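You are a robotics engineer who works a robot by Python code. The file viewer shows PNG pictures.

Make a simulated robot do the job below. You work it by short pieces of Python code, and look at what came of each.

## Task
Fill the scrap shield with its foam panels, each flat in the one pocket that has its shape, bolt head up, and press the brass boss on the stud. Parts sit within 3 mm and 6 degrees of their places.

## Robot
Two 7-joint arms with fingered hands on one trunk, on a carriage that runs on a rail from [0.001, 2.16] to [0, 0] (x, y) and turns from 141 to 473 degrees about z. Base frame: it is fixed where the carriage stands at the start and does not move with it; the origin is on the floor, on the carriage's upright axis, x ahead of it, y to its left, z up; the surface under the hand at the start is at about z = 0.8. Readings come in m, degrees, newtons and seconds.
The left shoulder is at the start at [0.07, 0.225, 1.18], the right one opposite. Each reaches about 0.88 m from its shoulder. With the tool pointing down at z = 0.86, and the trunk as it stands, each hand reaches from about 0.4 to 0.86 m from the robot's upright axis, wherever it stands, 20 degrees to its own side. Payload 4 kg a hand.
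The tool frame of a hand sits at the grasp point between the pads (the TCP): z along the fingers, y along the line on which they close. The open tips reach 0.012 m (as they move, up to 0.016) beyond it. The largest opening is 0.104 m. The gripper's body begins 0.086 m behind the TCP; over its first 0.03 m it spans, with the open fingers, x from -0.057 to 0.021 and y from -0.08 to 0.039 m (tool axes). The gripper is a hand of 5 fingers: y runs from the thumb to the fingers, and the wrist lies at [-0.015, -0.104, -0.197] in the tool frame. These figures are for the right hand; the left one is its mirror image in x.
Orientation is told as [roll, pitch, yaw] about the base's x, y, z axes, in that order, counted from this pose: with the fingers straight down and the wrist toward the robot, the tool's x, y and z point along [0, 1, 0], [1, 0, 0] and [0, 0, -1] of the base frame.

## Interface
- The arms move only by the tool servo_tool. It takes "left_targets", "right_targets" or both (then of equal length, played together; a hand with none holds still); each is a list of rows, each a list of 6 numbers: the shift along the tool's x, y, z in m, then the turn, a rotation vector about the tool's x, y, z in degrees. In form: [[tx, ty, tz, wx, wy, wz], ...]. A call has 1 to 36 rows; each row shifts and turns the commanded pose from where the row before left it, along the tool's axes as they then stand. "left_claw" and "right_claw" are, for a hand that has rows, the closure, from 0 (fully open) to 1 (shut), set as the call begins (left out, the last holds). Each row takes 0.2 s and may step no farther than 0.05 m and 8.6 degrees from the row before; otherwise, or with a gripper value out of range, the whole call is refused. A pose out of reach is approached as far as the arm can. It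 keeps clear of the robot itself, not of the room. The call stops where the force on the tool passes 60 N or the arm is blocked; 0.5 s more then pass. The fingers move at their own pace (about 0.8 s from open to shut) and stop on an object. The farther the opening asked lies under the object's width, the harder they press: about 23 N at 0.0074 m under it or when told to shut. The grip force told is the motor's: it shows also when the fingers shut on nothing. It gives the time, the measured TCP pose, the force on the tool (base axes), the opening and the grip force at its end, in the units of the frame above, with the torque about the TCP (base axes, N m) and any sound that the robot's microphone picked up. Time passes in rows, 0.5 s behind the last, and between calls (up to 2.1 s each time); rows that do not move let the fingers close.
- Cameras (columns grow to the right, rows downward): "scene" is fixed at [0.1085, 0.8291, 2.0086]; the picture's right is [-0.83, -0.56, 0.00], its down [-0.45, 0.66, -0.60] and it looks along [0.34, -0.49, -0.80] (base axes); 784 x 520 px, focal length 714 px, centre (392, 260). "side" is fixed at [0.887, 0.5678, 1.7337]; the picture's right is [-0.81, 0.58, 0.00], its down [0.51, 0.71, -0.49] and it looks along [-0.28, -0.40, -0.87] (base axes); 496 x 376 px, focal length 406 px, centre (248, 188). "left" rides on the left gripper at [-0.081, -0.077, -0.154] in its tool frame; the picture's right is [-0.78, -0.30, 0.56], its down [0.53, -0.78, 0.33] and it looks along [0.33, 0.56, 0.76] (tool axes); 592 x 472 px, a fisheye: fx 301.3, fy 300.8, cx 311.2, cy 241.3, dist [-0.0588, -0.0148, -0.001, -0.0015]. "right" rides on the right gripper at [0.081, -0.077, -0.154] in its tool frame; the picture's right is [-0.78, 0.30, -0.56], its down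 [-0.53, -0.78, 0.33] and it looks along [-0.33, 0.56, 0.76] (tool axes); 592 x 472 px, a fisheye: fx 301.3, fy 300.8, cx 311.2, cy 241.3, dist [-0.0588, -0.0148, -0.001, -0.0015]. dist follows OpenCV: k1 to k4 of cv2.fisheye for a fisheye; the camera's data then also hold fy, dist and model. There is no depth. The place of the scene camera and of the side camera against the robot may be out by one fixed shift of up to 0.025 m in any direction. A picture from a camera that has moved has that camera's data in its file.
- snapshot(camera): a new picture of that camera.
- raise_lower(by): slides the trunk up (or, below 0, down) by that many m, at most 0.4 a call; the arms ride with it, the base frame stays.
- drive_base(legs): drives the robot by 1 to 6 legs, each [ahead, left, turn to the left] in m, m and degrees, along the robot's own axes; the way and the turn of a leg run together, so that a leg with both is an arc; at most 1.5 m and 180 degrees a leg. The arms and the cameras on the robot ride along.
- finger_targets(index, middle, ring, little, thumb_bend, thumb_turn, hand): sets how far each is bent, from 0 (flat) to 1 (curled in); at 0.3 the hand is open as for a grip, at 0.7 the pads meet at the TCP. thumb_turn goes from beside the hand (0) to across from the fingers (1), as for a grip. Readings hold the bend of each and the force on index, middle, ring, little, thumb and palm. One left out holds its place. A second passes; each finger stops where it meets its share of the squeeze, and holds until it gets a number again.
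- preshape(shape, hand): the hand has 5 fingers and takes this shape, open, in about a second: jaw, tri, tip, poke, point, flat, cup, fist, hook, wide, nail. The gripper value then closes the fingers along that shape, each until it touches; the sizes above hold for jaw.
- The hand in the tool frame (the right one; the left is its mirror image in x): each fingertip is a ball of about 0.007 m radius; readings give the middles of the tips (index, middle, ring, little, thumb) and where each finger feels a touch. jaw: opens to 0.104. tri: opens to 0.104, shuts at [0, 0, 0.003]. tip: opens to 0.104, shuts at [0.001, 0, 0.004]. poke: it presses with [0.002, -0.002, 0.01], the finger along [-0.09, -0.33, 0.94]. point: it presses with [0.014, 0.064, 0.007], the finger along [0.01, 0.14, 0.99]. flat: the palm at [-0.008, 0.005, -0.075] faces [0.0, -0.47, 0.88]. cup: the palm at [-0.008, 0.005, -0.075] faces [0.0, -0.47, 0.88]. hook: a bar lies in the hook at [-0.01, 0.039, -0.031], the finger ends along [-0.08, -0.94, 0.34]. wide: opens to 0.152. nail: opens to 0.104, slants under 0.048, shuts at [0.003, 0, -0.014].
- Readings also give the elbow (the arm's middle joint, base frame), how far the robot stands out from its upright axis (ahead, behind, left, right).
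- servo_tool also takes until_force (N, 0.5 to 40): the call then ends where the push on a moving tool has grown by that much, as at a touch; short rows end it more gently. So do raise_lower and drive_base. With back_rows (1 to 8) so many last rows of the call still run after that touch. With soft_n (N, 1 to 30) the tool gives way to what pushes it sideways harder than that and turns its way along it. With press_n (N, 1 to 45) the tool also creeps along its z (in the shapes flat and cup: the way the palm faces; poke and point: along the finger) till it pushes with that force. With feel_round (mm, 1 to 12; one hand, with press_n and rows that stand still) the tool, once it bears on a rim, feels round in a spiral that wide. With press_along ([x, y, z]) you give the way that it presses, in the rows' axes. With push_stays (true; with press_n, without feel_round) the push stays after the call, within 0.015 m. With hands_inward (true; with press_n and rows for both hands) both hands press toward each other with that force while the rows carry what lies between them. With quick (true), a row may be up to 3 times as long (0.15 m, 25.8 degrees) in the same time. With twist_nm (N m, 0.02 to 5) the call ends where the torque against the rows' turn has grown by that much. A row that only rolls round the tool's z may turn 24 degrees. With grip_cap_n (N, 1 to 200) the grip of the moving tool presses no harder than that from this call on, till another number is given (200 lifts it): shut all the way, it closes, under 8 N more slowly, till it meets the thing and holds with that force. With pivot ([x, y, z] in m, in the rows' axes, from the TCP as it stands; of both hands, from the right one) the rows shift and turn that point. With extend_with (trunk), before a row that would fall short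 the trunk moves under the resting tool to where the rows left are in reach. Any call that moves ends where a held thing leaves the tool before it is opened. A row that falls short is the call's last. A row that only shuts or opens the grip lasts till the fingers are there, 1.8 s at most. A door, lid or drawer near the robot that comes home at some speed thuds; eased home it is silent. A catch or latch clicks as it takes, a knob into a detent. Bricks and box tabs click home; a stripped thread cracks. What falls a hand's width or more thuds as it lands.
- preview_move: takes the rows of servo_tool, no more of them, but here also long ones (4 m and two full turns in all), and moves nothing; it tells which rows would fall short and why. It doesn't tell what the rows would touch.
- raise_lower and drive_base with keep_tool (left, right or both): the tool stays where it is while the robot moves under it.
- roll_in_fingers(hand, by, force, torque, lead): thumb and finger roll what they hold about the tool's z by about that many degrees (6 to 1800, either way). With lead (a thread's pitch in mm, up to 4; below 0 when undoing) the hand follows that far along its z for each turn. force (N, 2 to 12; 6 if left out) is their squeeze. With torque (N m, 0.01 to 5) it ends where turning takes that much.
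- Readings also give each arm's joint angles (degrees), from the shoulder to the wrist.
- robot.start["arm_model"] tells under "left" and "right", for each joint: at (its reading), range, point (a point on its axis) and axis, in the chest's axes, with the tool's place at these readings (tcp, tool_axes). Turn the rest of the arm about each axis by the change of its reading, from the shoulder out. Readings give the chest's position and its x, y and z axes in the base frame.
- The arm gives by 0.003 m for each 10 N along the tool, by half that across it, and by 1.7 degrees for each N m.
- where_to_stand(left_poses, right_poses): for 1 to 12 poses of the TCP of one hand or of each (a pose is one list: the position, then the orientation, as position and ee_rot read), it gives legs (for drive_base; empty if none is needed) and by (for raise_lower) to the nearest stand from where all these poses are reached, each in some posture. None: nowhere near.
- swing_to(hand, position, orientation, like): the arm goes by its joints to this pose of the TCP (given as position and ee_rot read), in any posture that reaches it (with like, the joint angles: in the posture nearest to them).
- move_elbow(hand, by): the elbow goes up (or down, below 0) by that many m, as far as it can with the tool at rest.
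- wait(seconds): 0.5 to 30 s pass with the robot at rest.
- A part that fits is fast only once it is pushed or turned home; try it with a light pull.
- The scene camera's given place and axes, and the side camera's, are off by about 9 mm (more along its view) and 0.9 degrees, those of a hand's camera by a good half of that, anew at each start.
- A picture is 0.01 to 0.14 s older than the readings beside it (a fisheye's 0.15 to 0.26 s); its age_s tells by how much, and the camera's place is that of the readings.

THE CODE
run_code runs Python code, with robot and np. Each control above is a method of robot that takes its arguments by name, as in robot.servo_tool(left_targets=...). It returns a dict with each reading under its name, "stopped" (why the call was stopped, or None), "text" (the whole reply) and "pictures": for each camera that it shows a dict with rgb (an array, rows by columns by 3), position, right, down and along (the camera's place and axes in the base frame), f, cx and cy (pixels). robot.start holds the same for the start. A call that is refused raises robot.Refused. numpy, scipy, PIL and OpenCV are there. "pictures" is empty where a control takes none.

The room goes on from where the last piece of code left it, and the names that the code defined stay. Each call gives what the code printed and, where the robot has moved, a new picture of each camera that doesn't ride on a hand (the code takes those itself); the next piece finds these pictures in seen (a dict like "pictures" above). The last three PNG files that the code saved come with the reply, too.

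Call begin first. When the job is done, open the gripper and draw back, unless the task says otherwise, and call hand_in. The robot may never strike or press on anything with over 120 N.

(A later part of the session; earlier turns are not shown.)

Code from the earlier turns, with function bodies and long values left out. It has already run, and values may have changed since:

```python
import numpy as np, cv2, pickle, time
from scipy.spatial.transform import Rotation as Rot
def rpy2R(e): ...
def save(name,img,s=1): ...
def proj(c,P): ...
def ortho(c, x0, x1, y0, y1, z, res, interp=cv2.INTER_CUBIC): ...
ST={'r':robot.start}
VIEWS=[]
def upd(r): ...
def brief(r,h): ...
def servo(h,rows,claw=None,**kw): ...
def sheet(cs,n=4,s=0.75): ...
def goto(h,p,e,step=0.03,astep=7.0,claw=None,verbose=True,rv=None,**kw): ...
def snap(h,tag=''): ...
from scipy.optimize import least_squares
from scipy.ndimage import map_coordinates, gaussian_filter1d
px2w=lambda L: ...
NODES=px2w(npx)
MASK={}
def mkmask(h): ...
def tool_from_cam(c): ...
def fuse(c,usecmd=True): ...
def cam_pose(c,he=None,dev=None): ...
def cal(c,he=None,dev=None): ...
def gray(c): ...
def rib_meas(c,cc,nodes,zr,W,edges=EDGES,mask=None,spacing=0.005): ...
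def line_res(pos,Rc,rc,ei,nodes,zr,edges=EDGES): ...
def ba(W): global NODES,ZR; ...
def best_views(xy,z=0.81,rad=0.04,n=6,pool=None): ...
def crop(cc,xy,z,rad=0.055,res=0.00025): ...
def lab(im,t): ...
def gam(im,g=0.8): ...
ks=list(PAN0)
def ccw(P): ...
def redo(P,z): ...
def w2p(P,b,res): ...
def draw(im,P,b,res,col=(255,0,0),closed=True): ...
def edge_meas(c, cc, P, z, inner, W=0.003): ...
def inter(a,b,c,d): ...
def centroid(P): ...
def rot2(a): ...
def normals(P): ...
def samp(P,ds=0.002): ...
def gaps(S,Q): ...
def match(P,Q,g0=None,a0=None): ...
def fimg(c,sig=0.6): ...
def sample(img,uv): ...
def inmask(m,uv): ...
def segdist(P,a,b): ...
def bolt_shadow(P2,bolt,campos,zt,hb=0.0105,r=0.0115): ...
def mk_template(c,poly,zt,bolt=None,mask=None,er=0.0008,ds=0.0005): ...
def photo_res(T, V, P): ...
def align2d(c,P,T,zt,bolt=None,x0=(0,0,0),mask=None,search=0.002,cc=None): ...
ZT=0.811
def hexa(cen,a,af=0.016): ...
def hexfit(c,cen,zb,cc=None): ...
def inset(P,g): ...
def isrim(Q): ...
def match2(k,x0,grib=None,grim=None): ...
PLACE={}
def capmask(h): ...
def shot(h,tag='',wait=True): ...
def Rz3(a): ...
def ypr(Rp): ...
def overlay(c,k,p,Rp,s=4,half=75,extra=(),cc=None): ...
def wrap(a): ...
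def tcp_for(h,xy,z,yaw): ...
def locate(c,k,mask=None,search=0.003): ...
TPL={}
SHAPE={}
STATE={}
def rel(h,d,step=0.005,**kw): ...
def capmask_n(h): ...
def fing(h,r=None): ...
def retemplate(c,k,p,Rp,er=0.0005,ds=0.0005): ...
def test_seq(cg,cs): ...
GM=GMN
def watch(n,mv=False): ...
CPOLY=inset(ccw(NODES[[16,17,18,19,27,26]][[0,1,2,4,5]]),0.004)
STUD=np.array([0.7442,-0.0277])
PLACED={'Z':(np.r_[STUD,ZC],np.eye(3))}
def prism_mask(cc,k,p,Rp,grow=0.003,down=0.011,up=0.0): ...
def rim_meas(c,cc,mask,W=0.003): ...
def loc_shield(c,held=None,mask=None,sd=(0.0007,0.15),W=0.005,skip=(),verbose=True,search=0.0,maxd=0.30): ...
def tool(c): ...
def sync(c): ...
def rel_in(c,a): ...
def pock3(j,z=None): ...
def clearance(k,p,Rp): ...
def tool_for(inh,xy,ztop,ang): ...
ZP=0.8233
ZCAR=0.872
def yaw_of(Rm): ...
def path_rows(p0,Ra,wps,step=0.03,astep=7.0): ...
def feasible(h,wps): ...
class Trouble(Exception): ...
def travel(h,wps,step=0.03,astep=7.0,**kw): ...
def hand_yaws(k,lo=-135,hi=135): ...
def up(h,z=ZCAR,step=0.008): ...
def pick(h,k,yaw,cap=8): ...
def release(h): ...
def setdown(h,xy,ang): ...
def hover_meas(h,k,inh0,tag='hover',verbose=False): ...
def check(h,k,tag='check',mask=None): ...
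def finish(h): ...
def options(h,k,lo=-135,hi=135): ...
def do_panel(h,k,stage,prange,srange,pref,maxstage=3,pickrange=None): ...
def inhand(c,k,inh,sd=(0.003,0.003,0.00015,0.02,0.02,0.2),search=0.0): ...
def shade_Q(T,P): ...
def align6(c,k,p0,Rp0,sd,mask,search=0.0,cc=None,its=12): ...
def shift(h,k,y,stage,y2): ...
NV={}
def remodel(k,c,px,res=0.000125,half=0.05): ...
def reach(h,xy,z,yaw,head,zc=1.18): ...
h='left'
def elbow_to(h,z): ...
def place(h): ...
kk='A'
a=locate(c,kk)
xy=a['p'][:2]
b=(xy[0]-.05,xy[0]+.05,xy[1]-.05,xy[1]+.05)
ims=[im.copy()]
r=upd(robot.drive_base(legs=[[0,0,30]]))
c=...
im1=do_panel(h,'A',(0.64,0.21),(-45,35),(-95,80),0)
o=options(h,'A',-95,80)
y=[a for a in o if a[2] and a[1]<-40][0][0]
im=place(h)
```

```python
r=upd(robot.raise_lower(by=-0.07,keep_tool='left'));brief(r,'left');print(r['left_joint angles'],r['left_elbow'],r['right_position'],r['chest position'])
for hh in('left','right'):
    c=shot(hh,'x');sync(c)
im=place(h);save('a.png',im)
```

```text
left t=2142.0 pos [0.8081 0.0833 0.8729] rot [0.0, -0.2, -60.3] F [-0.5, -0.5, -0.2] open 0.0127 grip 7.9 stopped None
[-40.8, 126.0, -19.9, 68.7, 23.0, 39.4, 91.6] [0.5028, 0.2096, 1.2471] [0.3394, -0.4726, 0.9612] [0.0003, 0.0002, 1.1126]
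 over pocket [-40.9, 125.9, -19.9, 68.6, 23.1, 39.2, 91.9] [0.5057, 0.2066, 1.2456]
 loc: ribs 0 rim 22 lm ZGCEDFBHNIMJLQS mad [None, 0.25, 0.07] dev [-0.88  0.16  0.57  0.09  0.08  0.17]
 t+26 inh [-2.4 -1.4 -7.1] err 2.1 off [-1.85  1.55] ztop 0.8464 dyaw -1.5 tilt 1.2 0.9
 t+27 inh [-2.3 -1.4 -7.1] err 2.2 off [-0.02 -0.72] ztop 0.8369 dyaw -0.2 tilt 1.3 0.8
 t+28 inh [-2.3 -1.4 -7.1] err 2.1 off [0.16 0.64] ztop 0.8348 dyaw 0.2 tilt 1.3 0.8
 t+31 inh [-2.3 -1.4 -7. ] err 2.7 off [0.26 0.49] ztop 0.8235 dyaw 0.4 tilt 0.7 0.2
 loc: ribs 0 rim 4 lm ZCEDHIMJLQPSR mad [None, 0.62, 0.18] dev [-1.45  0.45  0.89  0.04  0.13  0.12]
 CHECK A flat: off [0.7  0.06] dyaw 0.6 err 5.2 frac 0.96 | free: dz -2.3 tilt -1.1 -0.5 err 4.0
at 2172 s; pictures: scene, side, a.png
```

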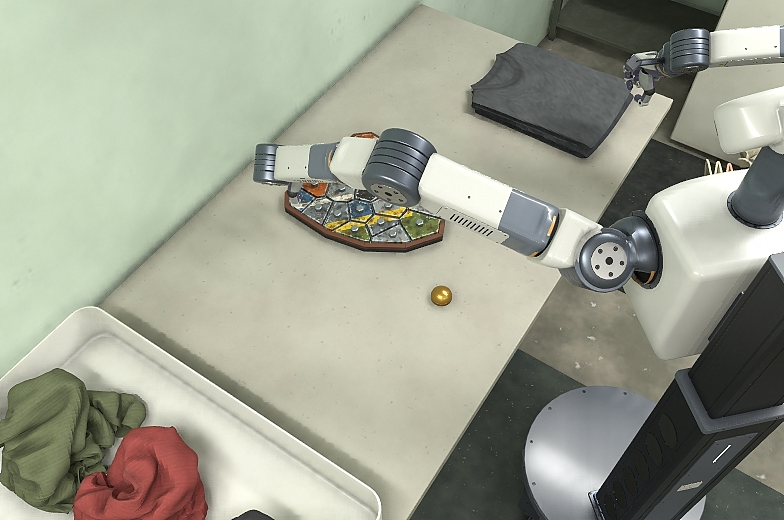

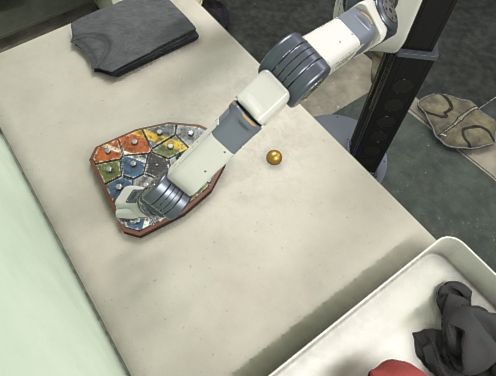

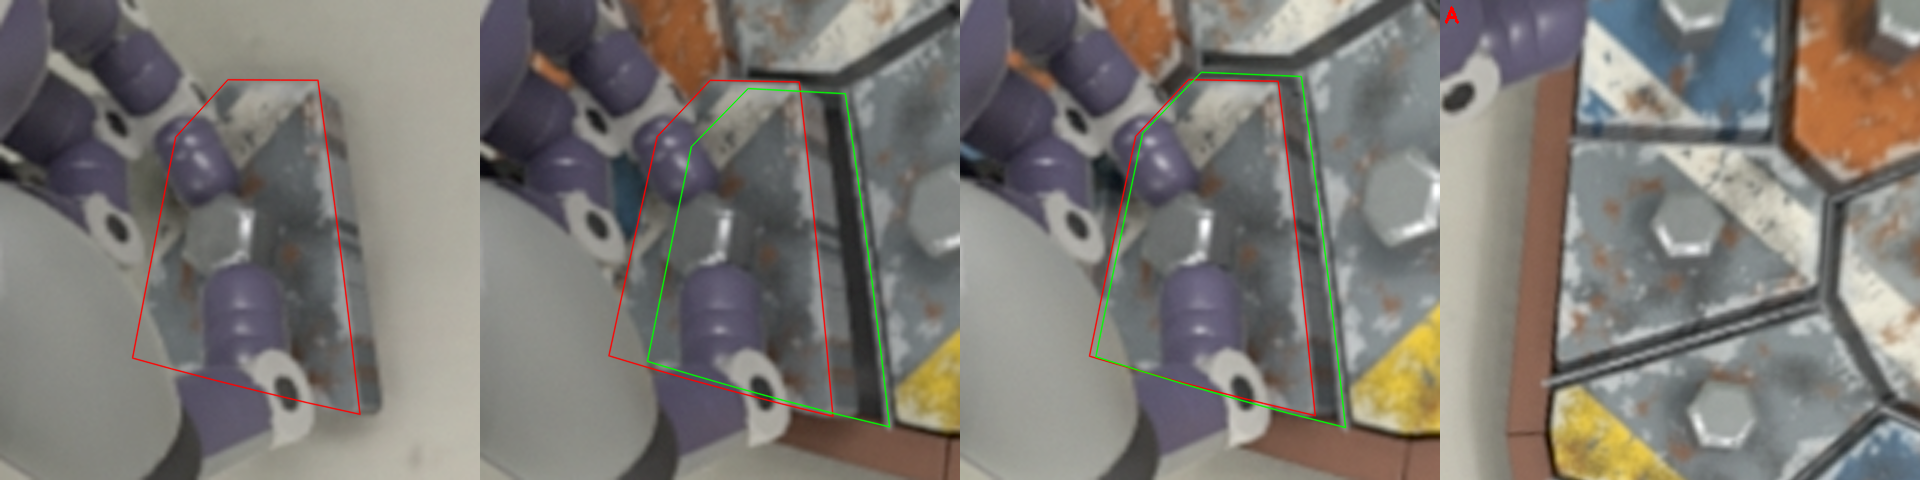

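```python
travel(h,[([0.72,0.10,0.96],-30)])
r=upd(robot.raise_lower(by=0.065))
r=upd(robot.drive_base(legs=[[0,0,25]]));print(r['stopped'],r['robot x, y, heading'],r['right_position'],r['left_position'],r['left_joint angles'])
r=upd(robot.swing_to(hand='left',position=[0.58,0.25,1.02],orientation=[0,0,0],like=[45,55,-30,110,45,-85,40]));brief(r,h);print(r['left_joint angles'],r['left_elbow'])
for hh in('left','right'):
    c=shot(hh,'x');sync(c)
BOSS=np.array([0.465,0.12,0.812]);ims=[]
for i in (29,30,31,34,35,11,52,33):
    c=VIEWS[i];cc=cal(c);u=proj(cc,BOSS).astype(int);d=cc['position']-BOSS
    im=np.pad(c['rgb'],((50,50),(50,50),(0,0)))[u[1]+10:u[1]+90,u[0]+10:u[0]+90];ims.append(lab(cv2.resize(gam(im),None,fx=5,fy=5,interpolation=cv2.INTER_CUBIC),'%d el %.0f'%(i,np.degrees(np.arcsin(d[2]/np.linalg.norm(d))))))
save('a.png',sheet(ims,4,1))
```

```text
None [0.0017, 0.0019, -19.7] [0.508, -0.2855, 1.0265] [0.6101, 0.3929, 1.0243] [-13.1, 145.8, -41.8, 105.1, 34.8, 13.8, 108.2]
left t=2180.5 pos [0.5807 0.2504 1.0207] rot [0.3, 0.1, 0.1] F [0.3, -0.2, -0.1] open 0.0256 grip 0.1 stopped None
[53.7, 91.9, -45.7, 124.1, 65.6, -73.8, 55.3] [0.2668, 0.5019, 1.1832]
at 2182 s; pictures: scene, side, a.png
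```

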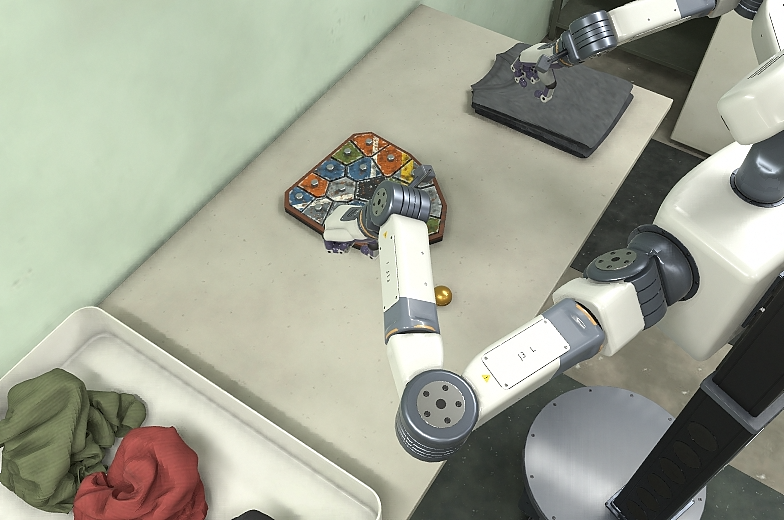

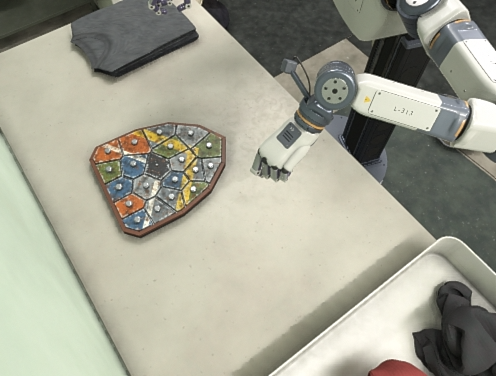

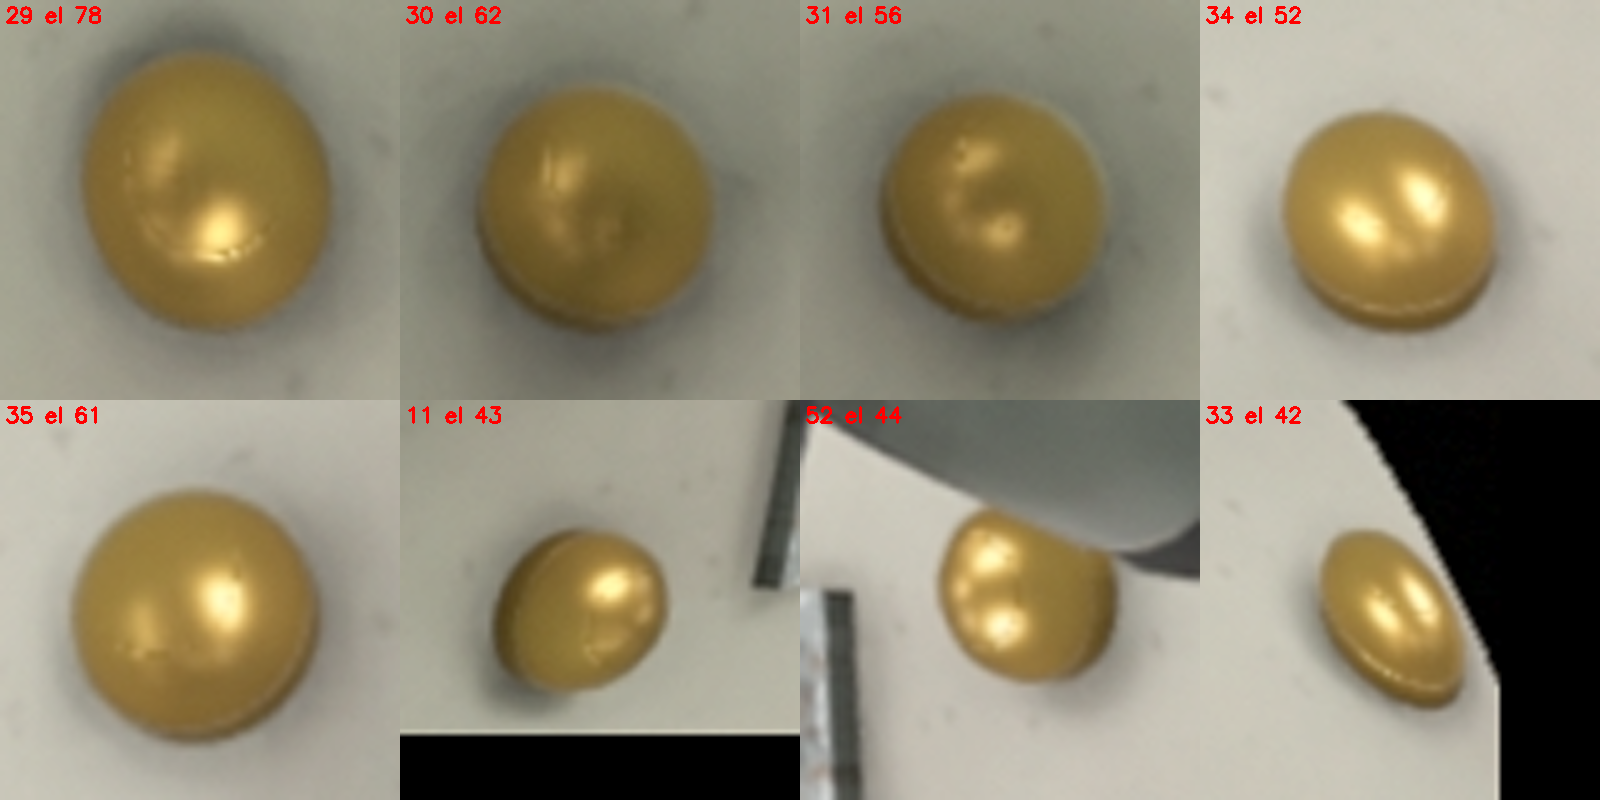

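```python
BVW=[VIEWS[i] for i in (29,30,31,34,35,11,33)]
for p,y in(([0.52,0.36,0.86],-30),([0.46,0.30,0.84],-40),([0.52,0.19,0.86],0)):
    travel(h,[([p[0],p[1],0.9],y),(p,y)]);c=shot(h,'boss');sync(c);BVW.append(c);up(h,0.9)
def boss_edge(c,cen,mask=None,n=72,rmax=48):
    cc=cal(c);u=proj(cc,cen);f=fimg(c);g=(f[...,0]-f[...,2])/(f[...,0]+f[...,2]+10);out=[]
    s=np.arange(8,rmax,0.25)
    for a in np.linspace(0,2*np.pi,n,endpoint=False):
        uv=u+s[:,None]*[np.cos(a),np.sin(a)];pr=map_coordinates(g,[uv[:,1],uv[:,0]],order=1,mode='nearest')
        idx=np.flatnonzero(pr>0.24)
        if len(idx)==0: continue
        j=idx[0]
        while j<len(s)-1 and (pr[j]>0.2 or pr[j:j+12].max()>0.24): j+=1
        if j>=len(s)-10: continue
        hi=pr[max(0,j-12):j].max();lo=pr[j:j+10].min();th=(hi+lo)/2;j=max(0,j-12)+pr[max(0,j-12):j].argmax()
        while pr[j]>th:j+=1
        q=uv[j-1]+(uv[j]-uv[j-1])*(pr[j-1]-th)/(pr[j-1]-pr[j])
        if inmask((MASK[c['hand']] if c['shape']=='tip' else GM[c['hand']]) if mask is None else mask,np.array([q,uv[j+8]])).all(): out.append(q)
    return np.array(out)
def boss_pts(R_,hs,hd,n=48):
    t=np.linspace(0,np.pi/2,14);rs=(R_**2+hd**2)/(2*hd);am=np.arcsin(min(1,R_/rs));aa=np.linspace(am,0,14)
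    prof=np.r_[[[R_,0]],np.c_[rs*np.sin(aa),hs+hd-rs*(1-np.cos(aa))]] if BSH=='sph' else np.r_[[[R_,0]],np.c_[R_*np.cos(t),hs+hd*np.sin(t)]]
    a=np.linspace(0,2*np.pi,n,endpoint=False)
    return np.stack([prof[:,None,0]*np.cos(a),prof[:,None,0]*np.sin(a),prof[:,None,1]+0*a],-1).reshape(-1,3)
def sil_res(cc,P3,E):
    uv=proj(cc,P3);H_=ccw(cv2.convexHull(uv.astype(np.float32),returnPoints=False)[:,0][:,None]*0+uv[cv2.convexHull(uv.astype(np.float32),returnPoints=False)[:,0]])
    return gaps(E,H_)
ED=[boss_edge(c,BOSS) for c in BVW];ZTAB=0.801
for BSH in('ell','sph'):
    def f(x): return np.concatenate([sil_res(cal(c),boss_pts(*x[2:5])+[x[0]+x[6+2*i],x[1]+x[7+2*i],x[5]],E) for i,(c,E) in enumerate(zip(BVW,ED))]+[x[6:]/0.0002,[(x[5]-0.801)/0.0003]])
    s=least_squares(f,np.r_[0.465,0.12,0.021,0.008,0.012,0.801,np.zeros(2*len(BVW))],x_scale=1e-3,diff_step=None,loss='soft_l1',f_scale=0.5,jac='3-point')
    print(BSH,s.x[:6].round(4),np.median(abs(s.fun)),s.cost)
    if BSH=='ell':xe=s.x
    else:xs=s.x
ims=[]
for c,E in list(zip(BVW,ED))[-4:]:
    u=proj(cal(c),BOSS).astype(int);im=cv2.resize(gam(np.pad(c['rgb'],((50,50),(50,50),(0,0)))[u[1]+10:u[1]+90,u[0]+10:u[0]+90]),None,fx=6,fy=6,interpolation=cv2.INTER_CUBIC)
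    for q in E: cv2.circle(im,tuple(((q-u+40.5)*6).astype(int)),1,(255,0,0),-1)
    ims.append(im)
save('a.png',sheet(ims,4,1))
```

```text
ell [0.4677 0.1218 0.0213 0.0059 0.0164 0.8007] 0.1257965918233026 23.080775433164774
sph [0.4677 0.1218 0.0212 0.0087 0.0151 0.8005] 0.11558414675113227 21.27583641764309
at 2194 s; pictures: scene, side, a.png
```

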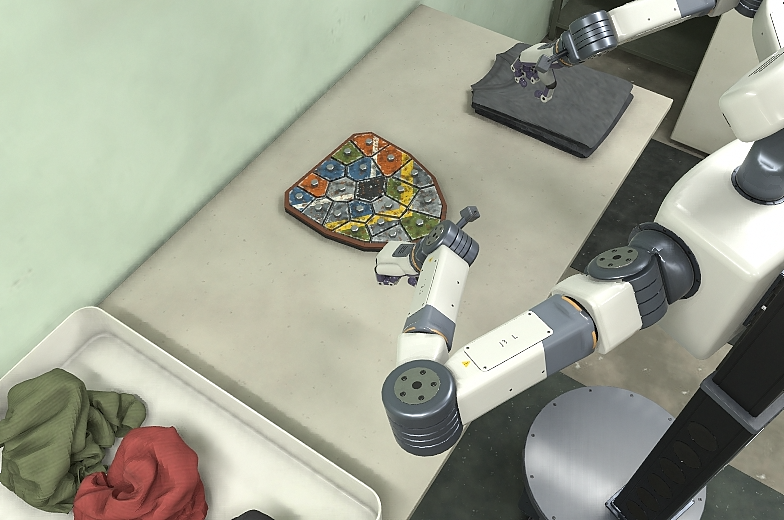

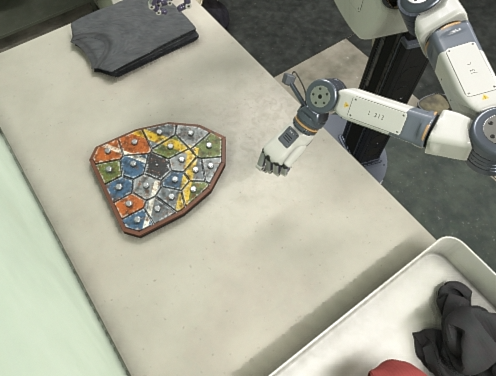

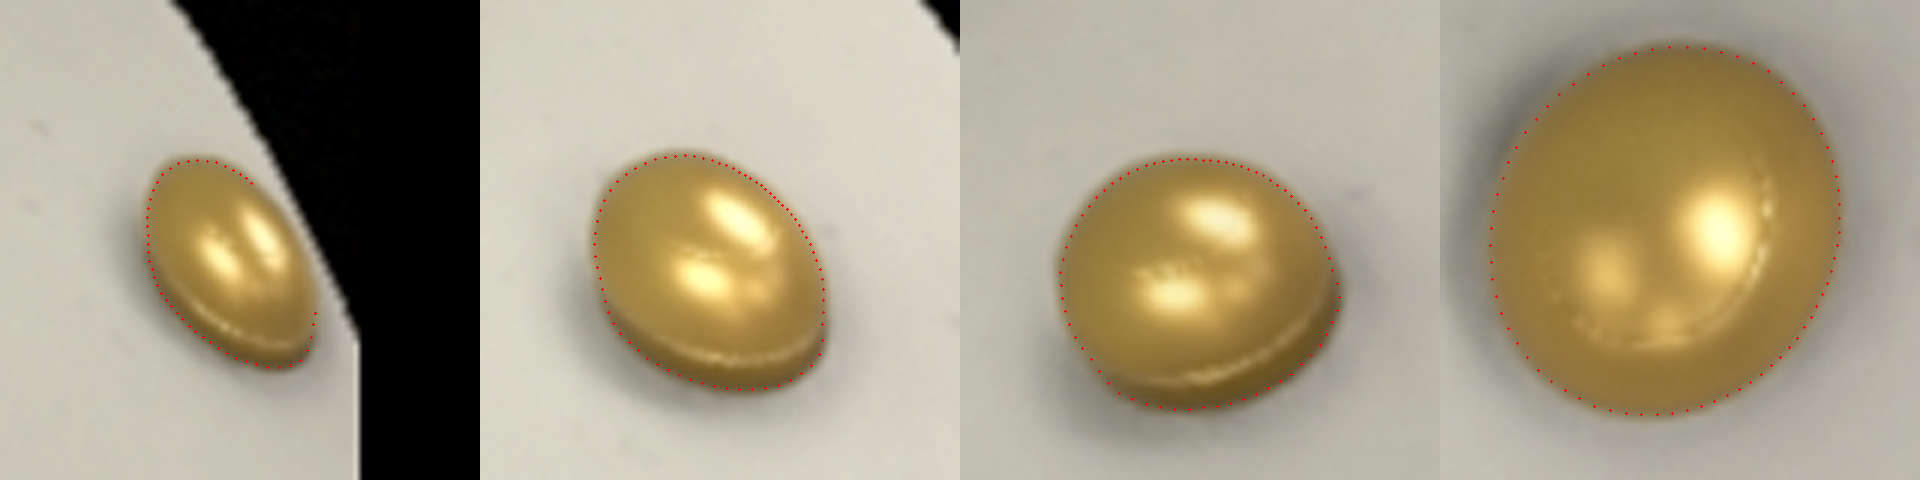

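```python
FV=[]
for p,y in(([0.66,0.06,0.88],0),([0.70,0.13,0.88],0),([0.78,0.13,0.88],0),([0.81,0.05,0.87],0),([0.78,-0.04,0.88],0),([0.70,-0.04,0.88],0),([0.72,-0.02,0.88],30),([0.74,0.06,0.88],40),([0.72,0.06,0.88],-30)):
    ok,t=feasible(h,[(p,y)])
    if not ok: print('skip',p,t);continue
    travel(h,[(p,y)]);c=shot(h,'final');loc_shield(c);sync(c);FV.append(c)
def stud_obs(c):
    cc=cal(c);q=np.r_[STUD,0.831]
    if not inmask(GM[c['hand']] if c['shape']=='nail' else MASK[c['hand']],proj(cc,q)[None])[0]: return None
    b=(STUD[0]-.006,STUD[0]+.006,STUD[1]-.006,STUD[1]+.006);im=ortho(cc,*b,0.831,0.0001).astype(float).mean(2)
    base=np.percentile(im,30);m=(im>base+0.35*(im.max()-base)).astype(np.uint8);n,lb=cv2.connectedComponents(m);m=lb==lb[60,60]
    if lb[60,60]==0: return None
    rr,qq=np.nonzero(m);xy=np.array([b[1]-rr.mean()*0.0001,b[3]-qq.mean()*0.0001]);d=q-cc['position']
    return xy,d[:2]/-d[2],2*np.sqrt(m.sum()/np.pi)*0.1
A=[];B=[]
for c in [VIEWS[i] for i in(2,3,5,7,8,9,10,11,15,47,48,50,51,52,53,56)]+FV:
    o=stud_obs(c)
    if o is None or np.linalg.norm(o[1])>0.7: continue
    A+=[[1,0,o[1][0]],[0,1,o[1][1]]];B+=list(o[0]);print(c['id'],o[0].round(4),o[1].round(2),round(o[2],1))
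A=np.array(A);B=np.array(B);x=np.linalg.lstsq(A,B,rcond=None)[0];print('stud',x,np.std(B-A@x))
print('cell centroid',centroid(ccw(NODES[[16,17,18,19,27,26]]))[0],centroid(CPOLY)[0])
```

```text
loc: ribs 0 rim 68 lm ZGCEDFBHNIMS mad [None, 0.13, 0.15] dev [-0.54 -0.27  0.42 -0.06  0.04  0.21]
 loc: ribs 0 rim 58 lm ZGCEDBNIMJLSA mad [None, 0.06, 0.07] dev [-1.25  0.03 -0.24  0.06  0.08  0.18]
 loc: ribs 0 rim 50 lm ZGCEFIMJLKQPSRA mad [None, 0.06, 0.08] dev [-1.64 -0.05  0.27  0.05  0.12  0.2 ]
 loc: ribs 0 rim 71 lm ZCEDFIMJLKOQPSR mad [None, 0.11, 0.1] dev [-1.24  1.16  0.61 -0.    0.05  0.18]
 loc: ribs 0 rim 46 lm ZCEDFHNIMJKOQ mad [None, 0.09, 0.11] dev [-0.55  0.8  -0.36  0.15 -0.01  0.2 ]
 loc: ribs 0 rim 37 lm ZGDFBHNIJO mad [None, 0.11, 0.08] dev [-0.62  0.75 -0.03  0.08  0.04  0.21]
 loc: ribs 0 rim 32 lm ZGEDFBHNJLOQ mad [None, 0.1, 0.1] dev [-0.78  1.94  0.28  0.01  0.02  0.24]
 loc: ribs 0 rim 44 lm ZGCEDFNIMJLKQPRA mad [None, 0.13, 0.11] dev [-0.28  1.05  0.04 -0.08  0.01  0.19]
 loc: ribs 0 rim 80 lm ZGCEDFBHNIMJLS mad [None, 0.13, 0.05] dev [-1.18  0.61  0.    0.06  0.03  0.21]
2 [ 0.7441 -0.0273] [ 0.21 -0.03] 5.2
3 [ 0.7441 -0.0275] [0.21 0.46] 4.9
5 [ 0.7441 -0.0276] [ 0.29 -0.4 ] 5.4
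7 [ 0.7443 -0.0275] [ 0.26 -0.17] 5.1
8 [ 0.7442 -0.0275] [ 0.17 -0.08] 4.7
9 [ 0.7442 -0.0275] [0.22 0.07] 5.2
10 [ 0.7445 -0.0274] [0.16 0.06] 5.2
11 [ 0.7441 -0.0275] [ 0.25 -0.03] 5.1
15 [ 0.7444 -0.0275] [ 0.45 -0.03] 5.4
47 [ 0.744  -0.0277] [ 0.24 -0.24] 4.9
48 [ 0.7441 -0.0275] [0.48 0.1 ] 5.6
50 [ 0.7441 -0.0276] [ 0.34 -0.01] 4.7
51 [ 0.7441 -0.0276] [ 0.26 -0.11] 4.8
52 [ 0.7441 -0.0277] [ 0.24 -0.31] 5.2
53 [ 0.7442 -0.0276] [0.3 0. ] 5.4
56 [ 0.7444 -0.0275] [ 0.53 -0.04] 5.5
439 [ 0.7444 -0.0277] [ 0.58 -0.38] 5.7
440 [ 0.7441 -0.028 ] [ 0.19 -0.38] 4.7
441 [ 0.7442 -0.0276] [0.05 0.  ] 4.8
442 [ 0.7443 -0.0271] [0.19 0.46] 4.8
444 [ 0.744  -0.0272] [0.25 0.49] 5.2
445 [ 0.7441 -0.0279] [0.05 0.1 ] 5.0
446 [ 0.7446 -0.0279] [ 0.64 -0.27] 5.9
stud [ 7.44045450e-01 -2.75487644e-02  5.44037878e-04] 0.00014265943390298852
cell centroid [ 0.74444335 -0.02663798] [ 0.74501616 -0.02498066]
at 2213 s; pictures: scene, side
```

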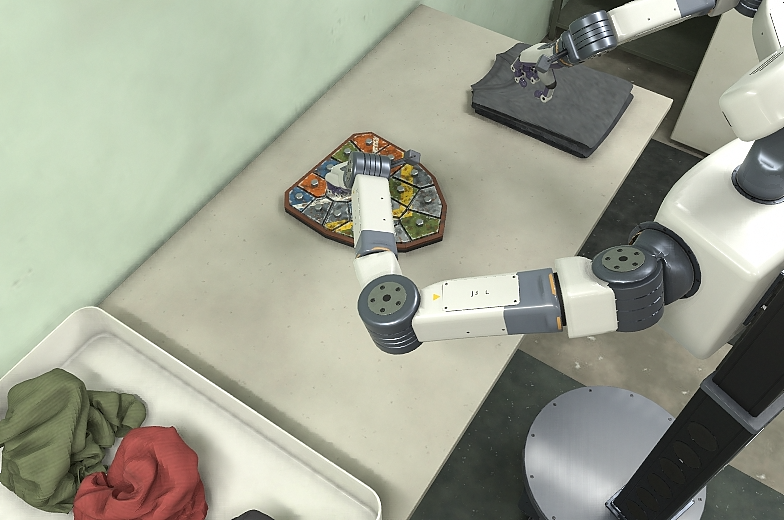

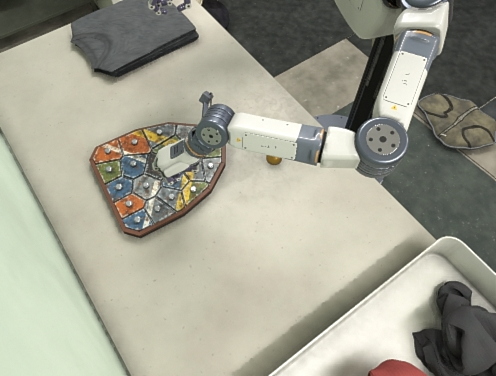

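```python
def plane_check(k,views):
    p,Rp=PLACED[k];P=TPL[k][0][::2];P3=np.c_[P,np.zeros(len(P))]@Rp.T+p;vs=[]
    for c in views:
        cc=cal(c);ok=inmask(GM[c['hand']],proj(cc,P3))&~bolt_shadow(P3[:,:2],p[:2],cc['position'],p[2],r=0.012)
        d=p-cc['position']
        if ok.mean()>0.6 and np.linalg.norm(d)<0.29: vs.append((np.linalg.norm(d)/ok.mean(),c,cc,ok))
    vs.sort(key=lambda v:v[0]);_,c0,cc0,ok0=vs[0];T=sample(fimg(c0),proj(cc0,P3));d0=P3-cc0['position'];d0=d0/d0[:,2:3];rel_=P3[:,:2]-p[:2]
    oth=[]
    for _,c,cc,ok in vs[1:6]:
        idx=np.flatnonzero(ok&ok0&(gaps(P,SHAPE[k])>0.001));oth.append((c,cc,idx,shade_Q(T[idx],P[idx])))
    def f(x):
        Q=P3+d0*(x[0]*1e-3+rel_@np.radians(x[1:3]))[:,None];o=[]
        for c,cc,idx,Qs in oth:
            V=sample(fimg(c),proj(cc,Q[idx]));o+=[V[:,i]-Qs[i]@(Qs[i].T@V[:,i]) for i in range(3)]
        return np.concatenate(o)
    x=np.zeros(3)
    for it in range(8):
        r0=f(x);J=np.stack([(f(x+e*0.2)-f(x-e*0.2))/0.4 for e in np.eye(3)],1);w=1/(1+(r0/8)**2);x=x-np.linalg.solve(J.T@(J*w[:,None]),J.T@(w*r0))
    a=align6(c0,k,p,Rp,[0.003,0.003,1e-5,1e-4,1e-4,0.1],GM[c0['hand']],0.001)
    return x,len(oth),a
def verify(views):
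    for k in ks+['Z']:
        x,n,a=plane_check(k,views);t=PLACE.get(k,(STUD,0))
        print(k,'top %.4f tilt %.1f %.1f (n=%d)'%(PLACED[k][0][2]+x[0]*1e-3,x[1],x[2],n),'off',((a['p'][:2]-t[0])*1000).round(1),'yaw %.1f'%wrap(ypr(a['R'])[0]-t[1]))
verify(FV)
def mosaic(views,b=(0.53,0.92,-0.2,0.14),res=0.0003,z=ZP):
    best=None
    xs=b[1]-np.arange(int(round((b[1]-b[0])/res)))*res;ys=b[3]-np.arange(int(round((b[3]-b[2])/res)))*res;X,Y=np.meshgrid(xs,ys,indexing='ij')
    for c in views:
        cc=cal(c);im=ortho(cc,*b,z,res);m=ortho(dict(cc,rgb=cv2.erode(GM[c['hand']].astype(np.uint8),np.ones((9,9)))),*b,z,res,cv2.INTER_NEAREST)>0
        d=np.where(m,np.hypot(X-cc['position'][0],Y-cc['position'][1]),9)
        if best is None: best=d;out=im
        else: s_=d<best;out[s_]=im[s_];best=np.minimum(best,d)
    return out
save('a.png',gam(mosaic(FV)))
```

```text
A top 0.8234 tilt -0.4 -0.3 (n=2) off [0.7 0.1] yaw 0.7
B top 0.8229 tilt 0.3 -0.2 (n=4) off [ 0.9 -0.5] yaw -0.4
C top 0.8232 tilt 0.0 -0.3 (n=5) off [0.7 0.1] yaw 0.3
D top 0.8231 tilt 0.0 -0.2 (n=5) off [-0.4  0.2] yaw -0.3
E top 0.8230 tilt 0.2 0.0 (n=5) off [ 0.5 -0.3] yaw 0.0
F top 0.8233 tilt -0.2 -0.3 (n=3) off [ 0.5 -0.3] yaw -0.1
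G top 0.8229 tilt 0.7 -0.7 (n=5) off [ 0.3 -0.9] yaw -0.2
H top 0.8229 tilt 0.0 0.1 (n=3) off [ 0.7 -0.2] yaw 0.2
I top 0.8231 tilt 0.0 -0.3 (n=5) off [0.5 0.3] yaw -0.8
J top 0.8232 tilt -0.2 -0.1 (n=5) off [ 0.3 -0.7] yaw 0.4
K top 0.8231 tilt 0.1 -0.2 (n=3) off [ 0.5 -0.4] yaw -0.5
L top 0.8233 tilt -0.2 -0.1 (n=5) off [-0.2 -0.3] yaw 0.1
M top 0.8232 tilt -0.0 -0.1 (n=3) off [ 0.1 -0.7] yaw 0.3
N top 0.8230 tilt 0.0 0.3 (n=4) off [ 0.5 -1.4] yaw 0.1
O top 0.8232 tilt 0.1 0.1 (n=2) off [-0.5 -0.6] yaw 0.4
P top 0.8233 tilt -0.4 -0.1 (n=2) off [0.3 0.1] yaw 0.3
Q top 0.8232 tilt -0.2 -0.2 (n=3) off [1.2 0.7] yaw 0.2
R top 0.8237 tilt -0.1 -0.3 (n=1) off [-0.1 -0.3] yaw -0.3
S top 0.8229 tilt 0.1 -0.5 (n=3) off [ 0.8 -0.2] yaw 1.6
Z top 0.8242 tilt -0.3 0.1 (n=5) off [0.1 0.1] yaw -0.1
at 2213 s; pictures: a.png
```

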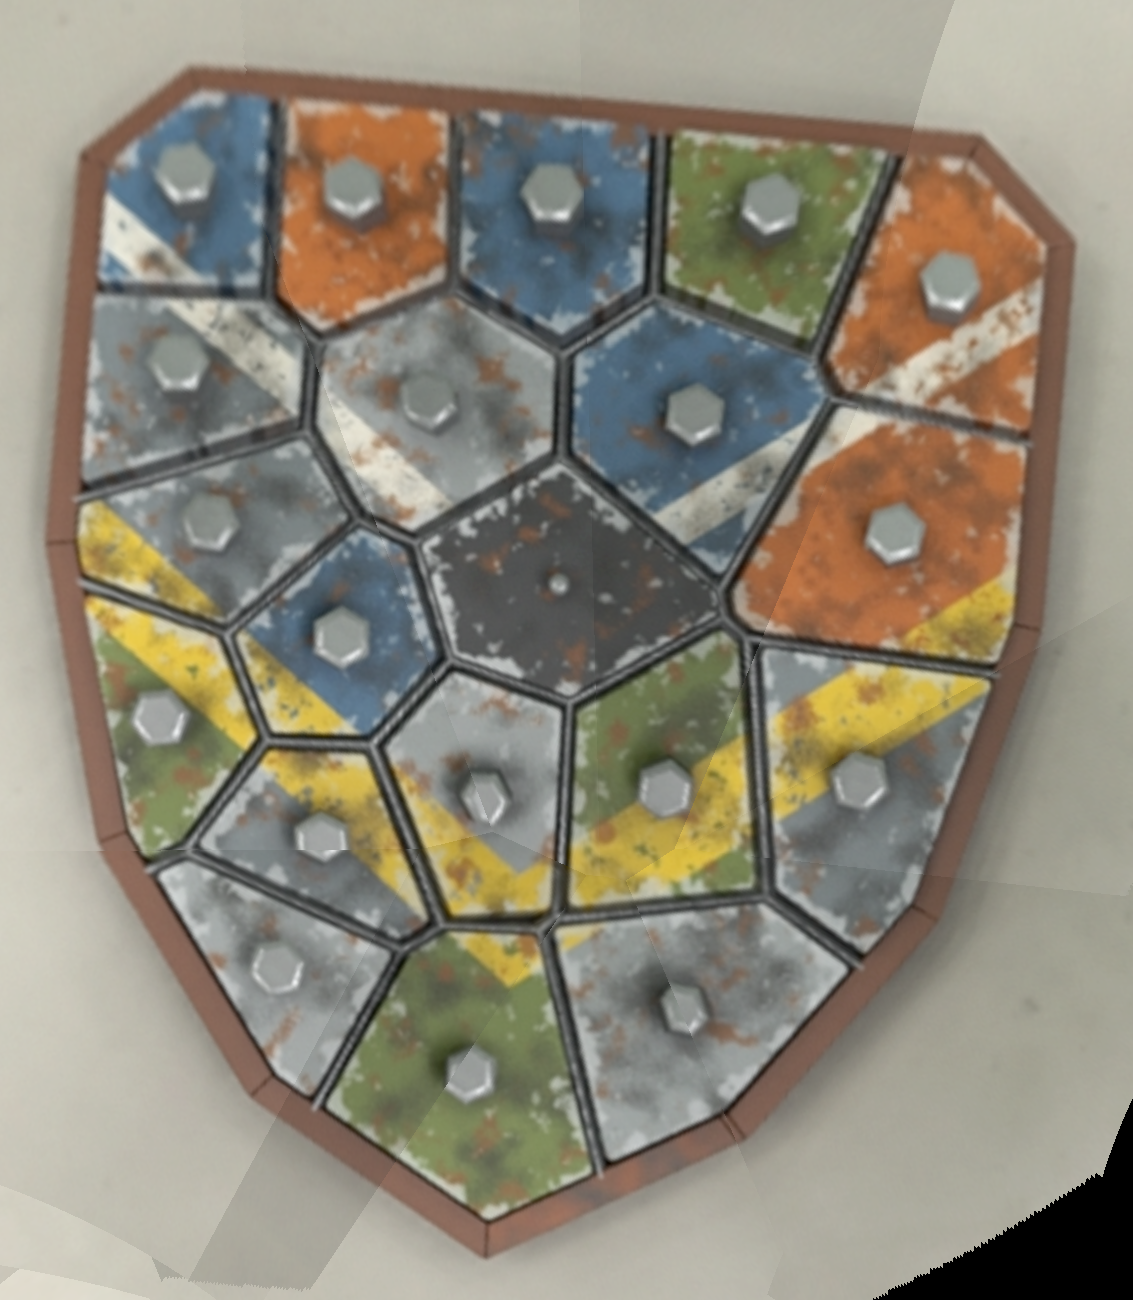

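```python
STUD2=np.array([0.7441,-0.02755]);BSH='sph';BD=tuple(xs[2:5]);BXY=xs[:2].copy();ZB=xs[5]
yaw=4.0
travel(h,[([0.55,0.12,0.89],yaw),(tcp_for(h,BXY,0.87,yaw),yaw)])
r=servo(h,[[0]*6]*5,claw=0.50);print(fing(h),r['left_fingertips'])
travel(h,[(tcp_for(h,BXY,0.825,yaw),yaw)],step=0.01)
c=shot(h,'boss');sync(c)
def boss_im(c,p,Rb=np.eye(3),E=None,s=5,half=85,extra=()):
    cc=cal(c);u=proj(cc,p+[0,0,0.01]);x0=int(np.clip(u[0]-half,0,592-2*half));y0=int(np.clip(u[1]-half,0,472-2*half))
    im=gam(cv2.resize(c['rgb'][y0:y0+2*half,x0:x0+2*half],None,fx=s,fy=s,interpolation=cv2.INTER_CUBIC));T_=lambda uv:(uv-[x0,y0]+0.5)*s-0.5
    uv=proj(cc,boss_pts(*BD)@Rb.T+p);Hh=cv2.convexHull(uv.astype(np.float32))[:,0]
    cv2.polylines(im,[np.round(T_(Hh)*16).astype(np.int32)],True,(255,0,0),1,cv2.LINE_AA,4)
    if E is not None:
        for q in E: cv2.circle(im,tuple(np.round(T_(q)).astype(int)),2,(0,255,0),-1)
    for q in extra: cv2.circle(im,tuple(np.round(T_(proj(cc,q))).astype(int)),3,(0,255,255),-1)
    return im
save('a.png',boss_im(c,np.r_[BXY,ZB]))
```

```text
(0.0526, 0.1, [0.0, 0.0], [[0.0003, 0.033, -0.0113], [-0.0015, -0.0345, -0.0118]], None) [[0.0003, 0.033, -0.0113], [0.0091, -0.0041, -0.0462], [0.0249, -0.008, -0.0567], [0.0373, -0.0089, -0.0621], [-0.0015, -0.0345, -0.0118]]
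at 2219 s; pictures: scene, side, a.png
```

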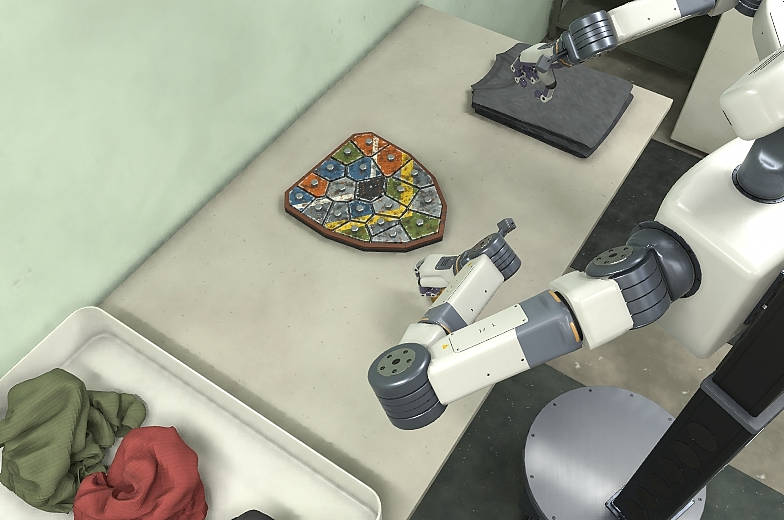

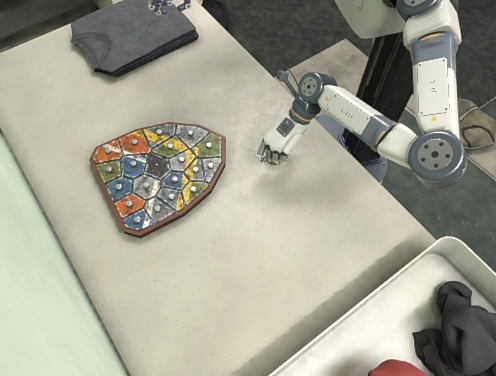

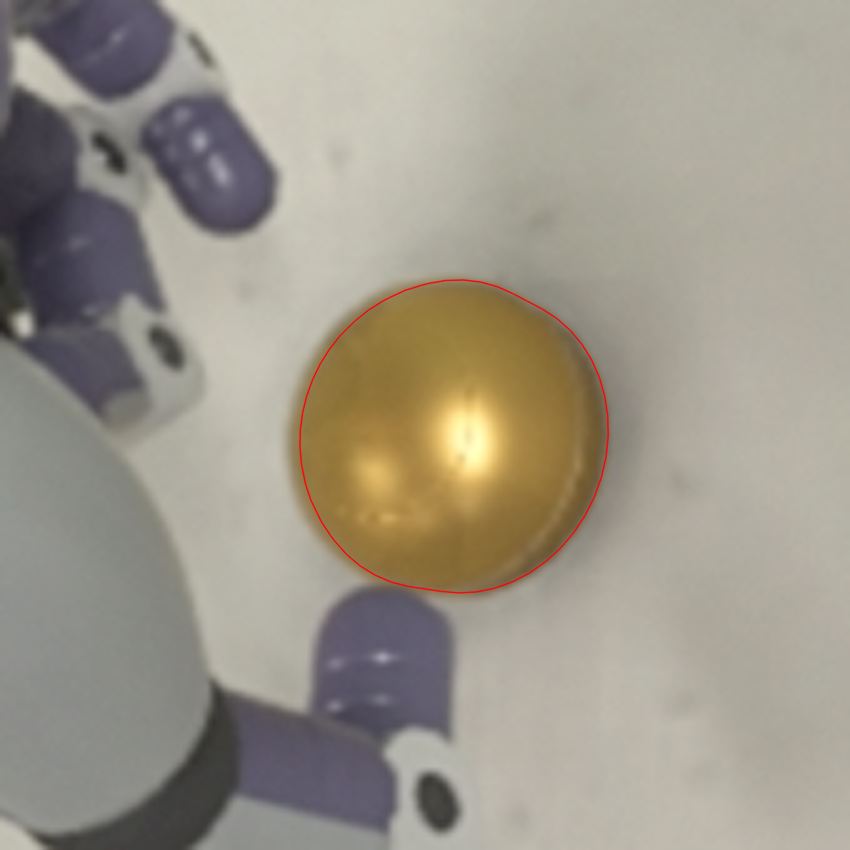

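```python
def bmask(c):
    # hand parts: palm from the old mask, fingers by their purple colour
    f=fimg(c);pur=(f[...,2]>f[...,1]+5)&(f[...,0]>f[...,1]-3)
    pur=cv2.morphologyEx(pur.astype(np.uint8),cv2.MORPH_OPEN,np.ones((3,3)));pur=cv2.dilate(pur,np.ones((9,9)))>0
    m=np.ones((472,592),bool);X,Y=np.meshgrid(np.arange(592),np.arange(472))
    m&=np.hypot(X-270,Y-352)>42;m&=segdist(np.c_[X.ravel(),Y.ravel()].astype(float),np.array([282.,288]),np.array([250.,255])).reshape(472,592)>17
    return m&~pur
def boss_edges(c,p,Rb,W=4,mask=None):
    cc=cal(c);uv=proj(cc,boss_pts(*BD)@Rb.T+p);Hh=ccw(cv2.convexHull(uv.astype(np.float32))[:,0].astype(float));cen=Hh.mean(0);f=fimg(c);m=bmask(c) if mask is None else mask
    n_,d_,_=normals(Hh);out=[];s=np.arange(-W,W+.01,0.2)
    for a in np.linspace(0,2*np.pi,90,endpoint=False):
        u=np.array([np.cos(a),np.sin(a)]);den=n_@u;t=np.min(np.where(den>1e-6,(d_-n_@cen)/np.maximum(den,1e-6),1e9));q=cen+u*t
        pts=q+s[:,None]*u
        if not inmask(m,pts).all(): continue
        V=sample(f,pts);g=np.linalg.norm(gaussian_filter1d(V,2.5,axis=0,order=1,mode='nearest'),axis=1);j=g.argmax()
        if j<3 or j>len(s)-4 or g[j]<1.0: continue
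        out.append(q+u*(s[j]+0.2*0.5*(g[j-1]-g[j+1])/(g[j-1]-2*g[j]+g[j+1])))
    return np.array(out)
def boss_fit(c,p,Rb,sd,mask=None,W=4):
    cc=cal(c);sd=np.array(sd);y=np.zeros(5);B=boss_pts(*BD)
    T_=lambda y:(p+y[:3],Rot.from_rotvec([y[3],y[4],0]).as_matrix()@Rb)
    for it in range(2):
        E=boss_edges(c,*T_(y),W=W if it==0 else 3,mask=mask)
        def f(z):
            q,Rq=T_(z*sd);e=sil_res(cc,B@Rq.T+q,E)/0.4;return np.r_[np.sign(e)*np.sqrt(np.log1p(e**2))*0.6,z]
        s=least_squares(f,y/sd,jac='3-point');y=s.x*sd
    q,Rq=T_(y);return q,Rq,E,np.median(abs(sil_res(cc,B@Rq.T+q,E)))
BV2=[v for v in BVW if v['id'] not in(11,33)]+[c]
for it in range(2):
    ED=[boss_edges(v,np.r_[BXY,ZB],np.eye(3),mask=(MASK[v['hand']] if v['shape']=='tip' else (bmask(v) if v is c else GM['left']))) for v in BV2]
    def f(x): return np.concatenate([sil_res(cal(v),boss_pts(*x[2:5])+[x[0]+x[6+2*i],x[1]+x[7+2*i],x[5]],E) for i,(v,E) in enumerate(zip(BV2,ED))]+[x[6:]/0.0005,[(x[5]-0.801)/0.0002]])
    s=least_squares(f,np.r_[BXY,BD,ZB,np.zeros(2*len(BV2))],x_scale=1e-3,loss='soft_l1',f_scale=0.3,jac='3-point');BXY=s.x[:2];BD=tuple(s.x[2:5]);ZB=s.x[5];print(s.x[:6].round(4),np.median(abs(s.fun)))
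BFLAT=[0.005,0.005,0.0002,0.001,0.001]
q,Rq,E,e=boss_fit(c,np.r_[BXY,ZB],np.eye(3),BFLAT);print(q,e,len(E))
def tcp_b(xy,z): return np.r_[xy,z]-(rpy2R([0,0,yaw])@[-0.001,-0.0007,0])
goto(h,tcp_b(q[:2],0.803),[0,0,yaw],step=0.004,until_force=2.5)
c=shot(h,'boss');sync(c);q,Rq,E,e=boss_fit(c,q,np.eye(3),BFLAT);pt,Rt=tool(c);print(Rt.T@(q-pt),e,len(E),fing(h),ST['r']['left_finger forces'])
save('a.png',boss_im(c,q,Rq,E))
```

```text
[0.4675 0.1223 0.0216 0.0087 0.0167 0.8008] 0.15222767414715577
[0.4675 0.1223 0.0217 0.0085 0.0169 0.8008] 0.15395473629104117
[0.46757371 0.12234463 0.80094189] 0.16649153525441562 78
left t=2220.9 pos [0.4675 0.1239 0.8033] rot [0.2, -0.3, 3.6] F [-1.1, 0.2, 0.6] open 0.0526 grip 0.1 stopped None
[-0.00187353 -0.00072337  0.00209889] 0.12946490640692332 46 (0.0526, 0.1, [0.0, 0.0], [[0.0003, 0.033, -0.0113], [-0.0015, -0.0345, -0.0118]], None) [0.0, 0.0, 0.0, 0.1, 0.0, 0.0]
at 2221 s; pictures: scene, side, a.png
```

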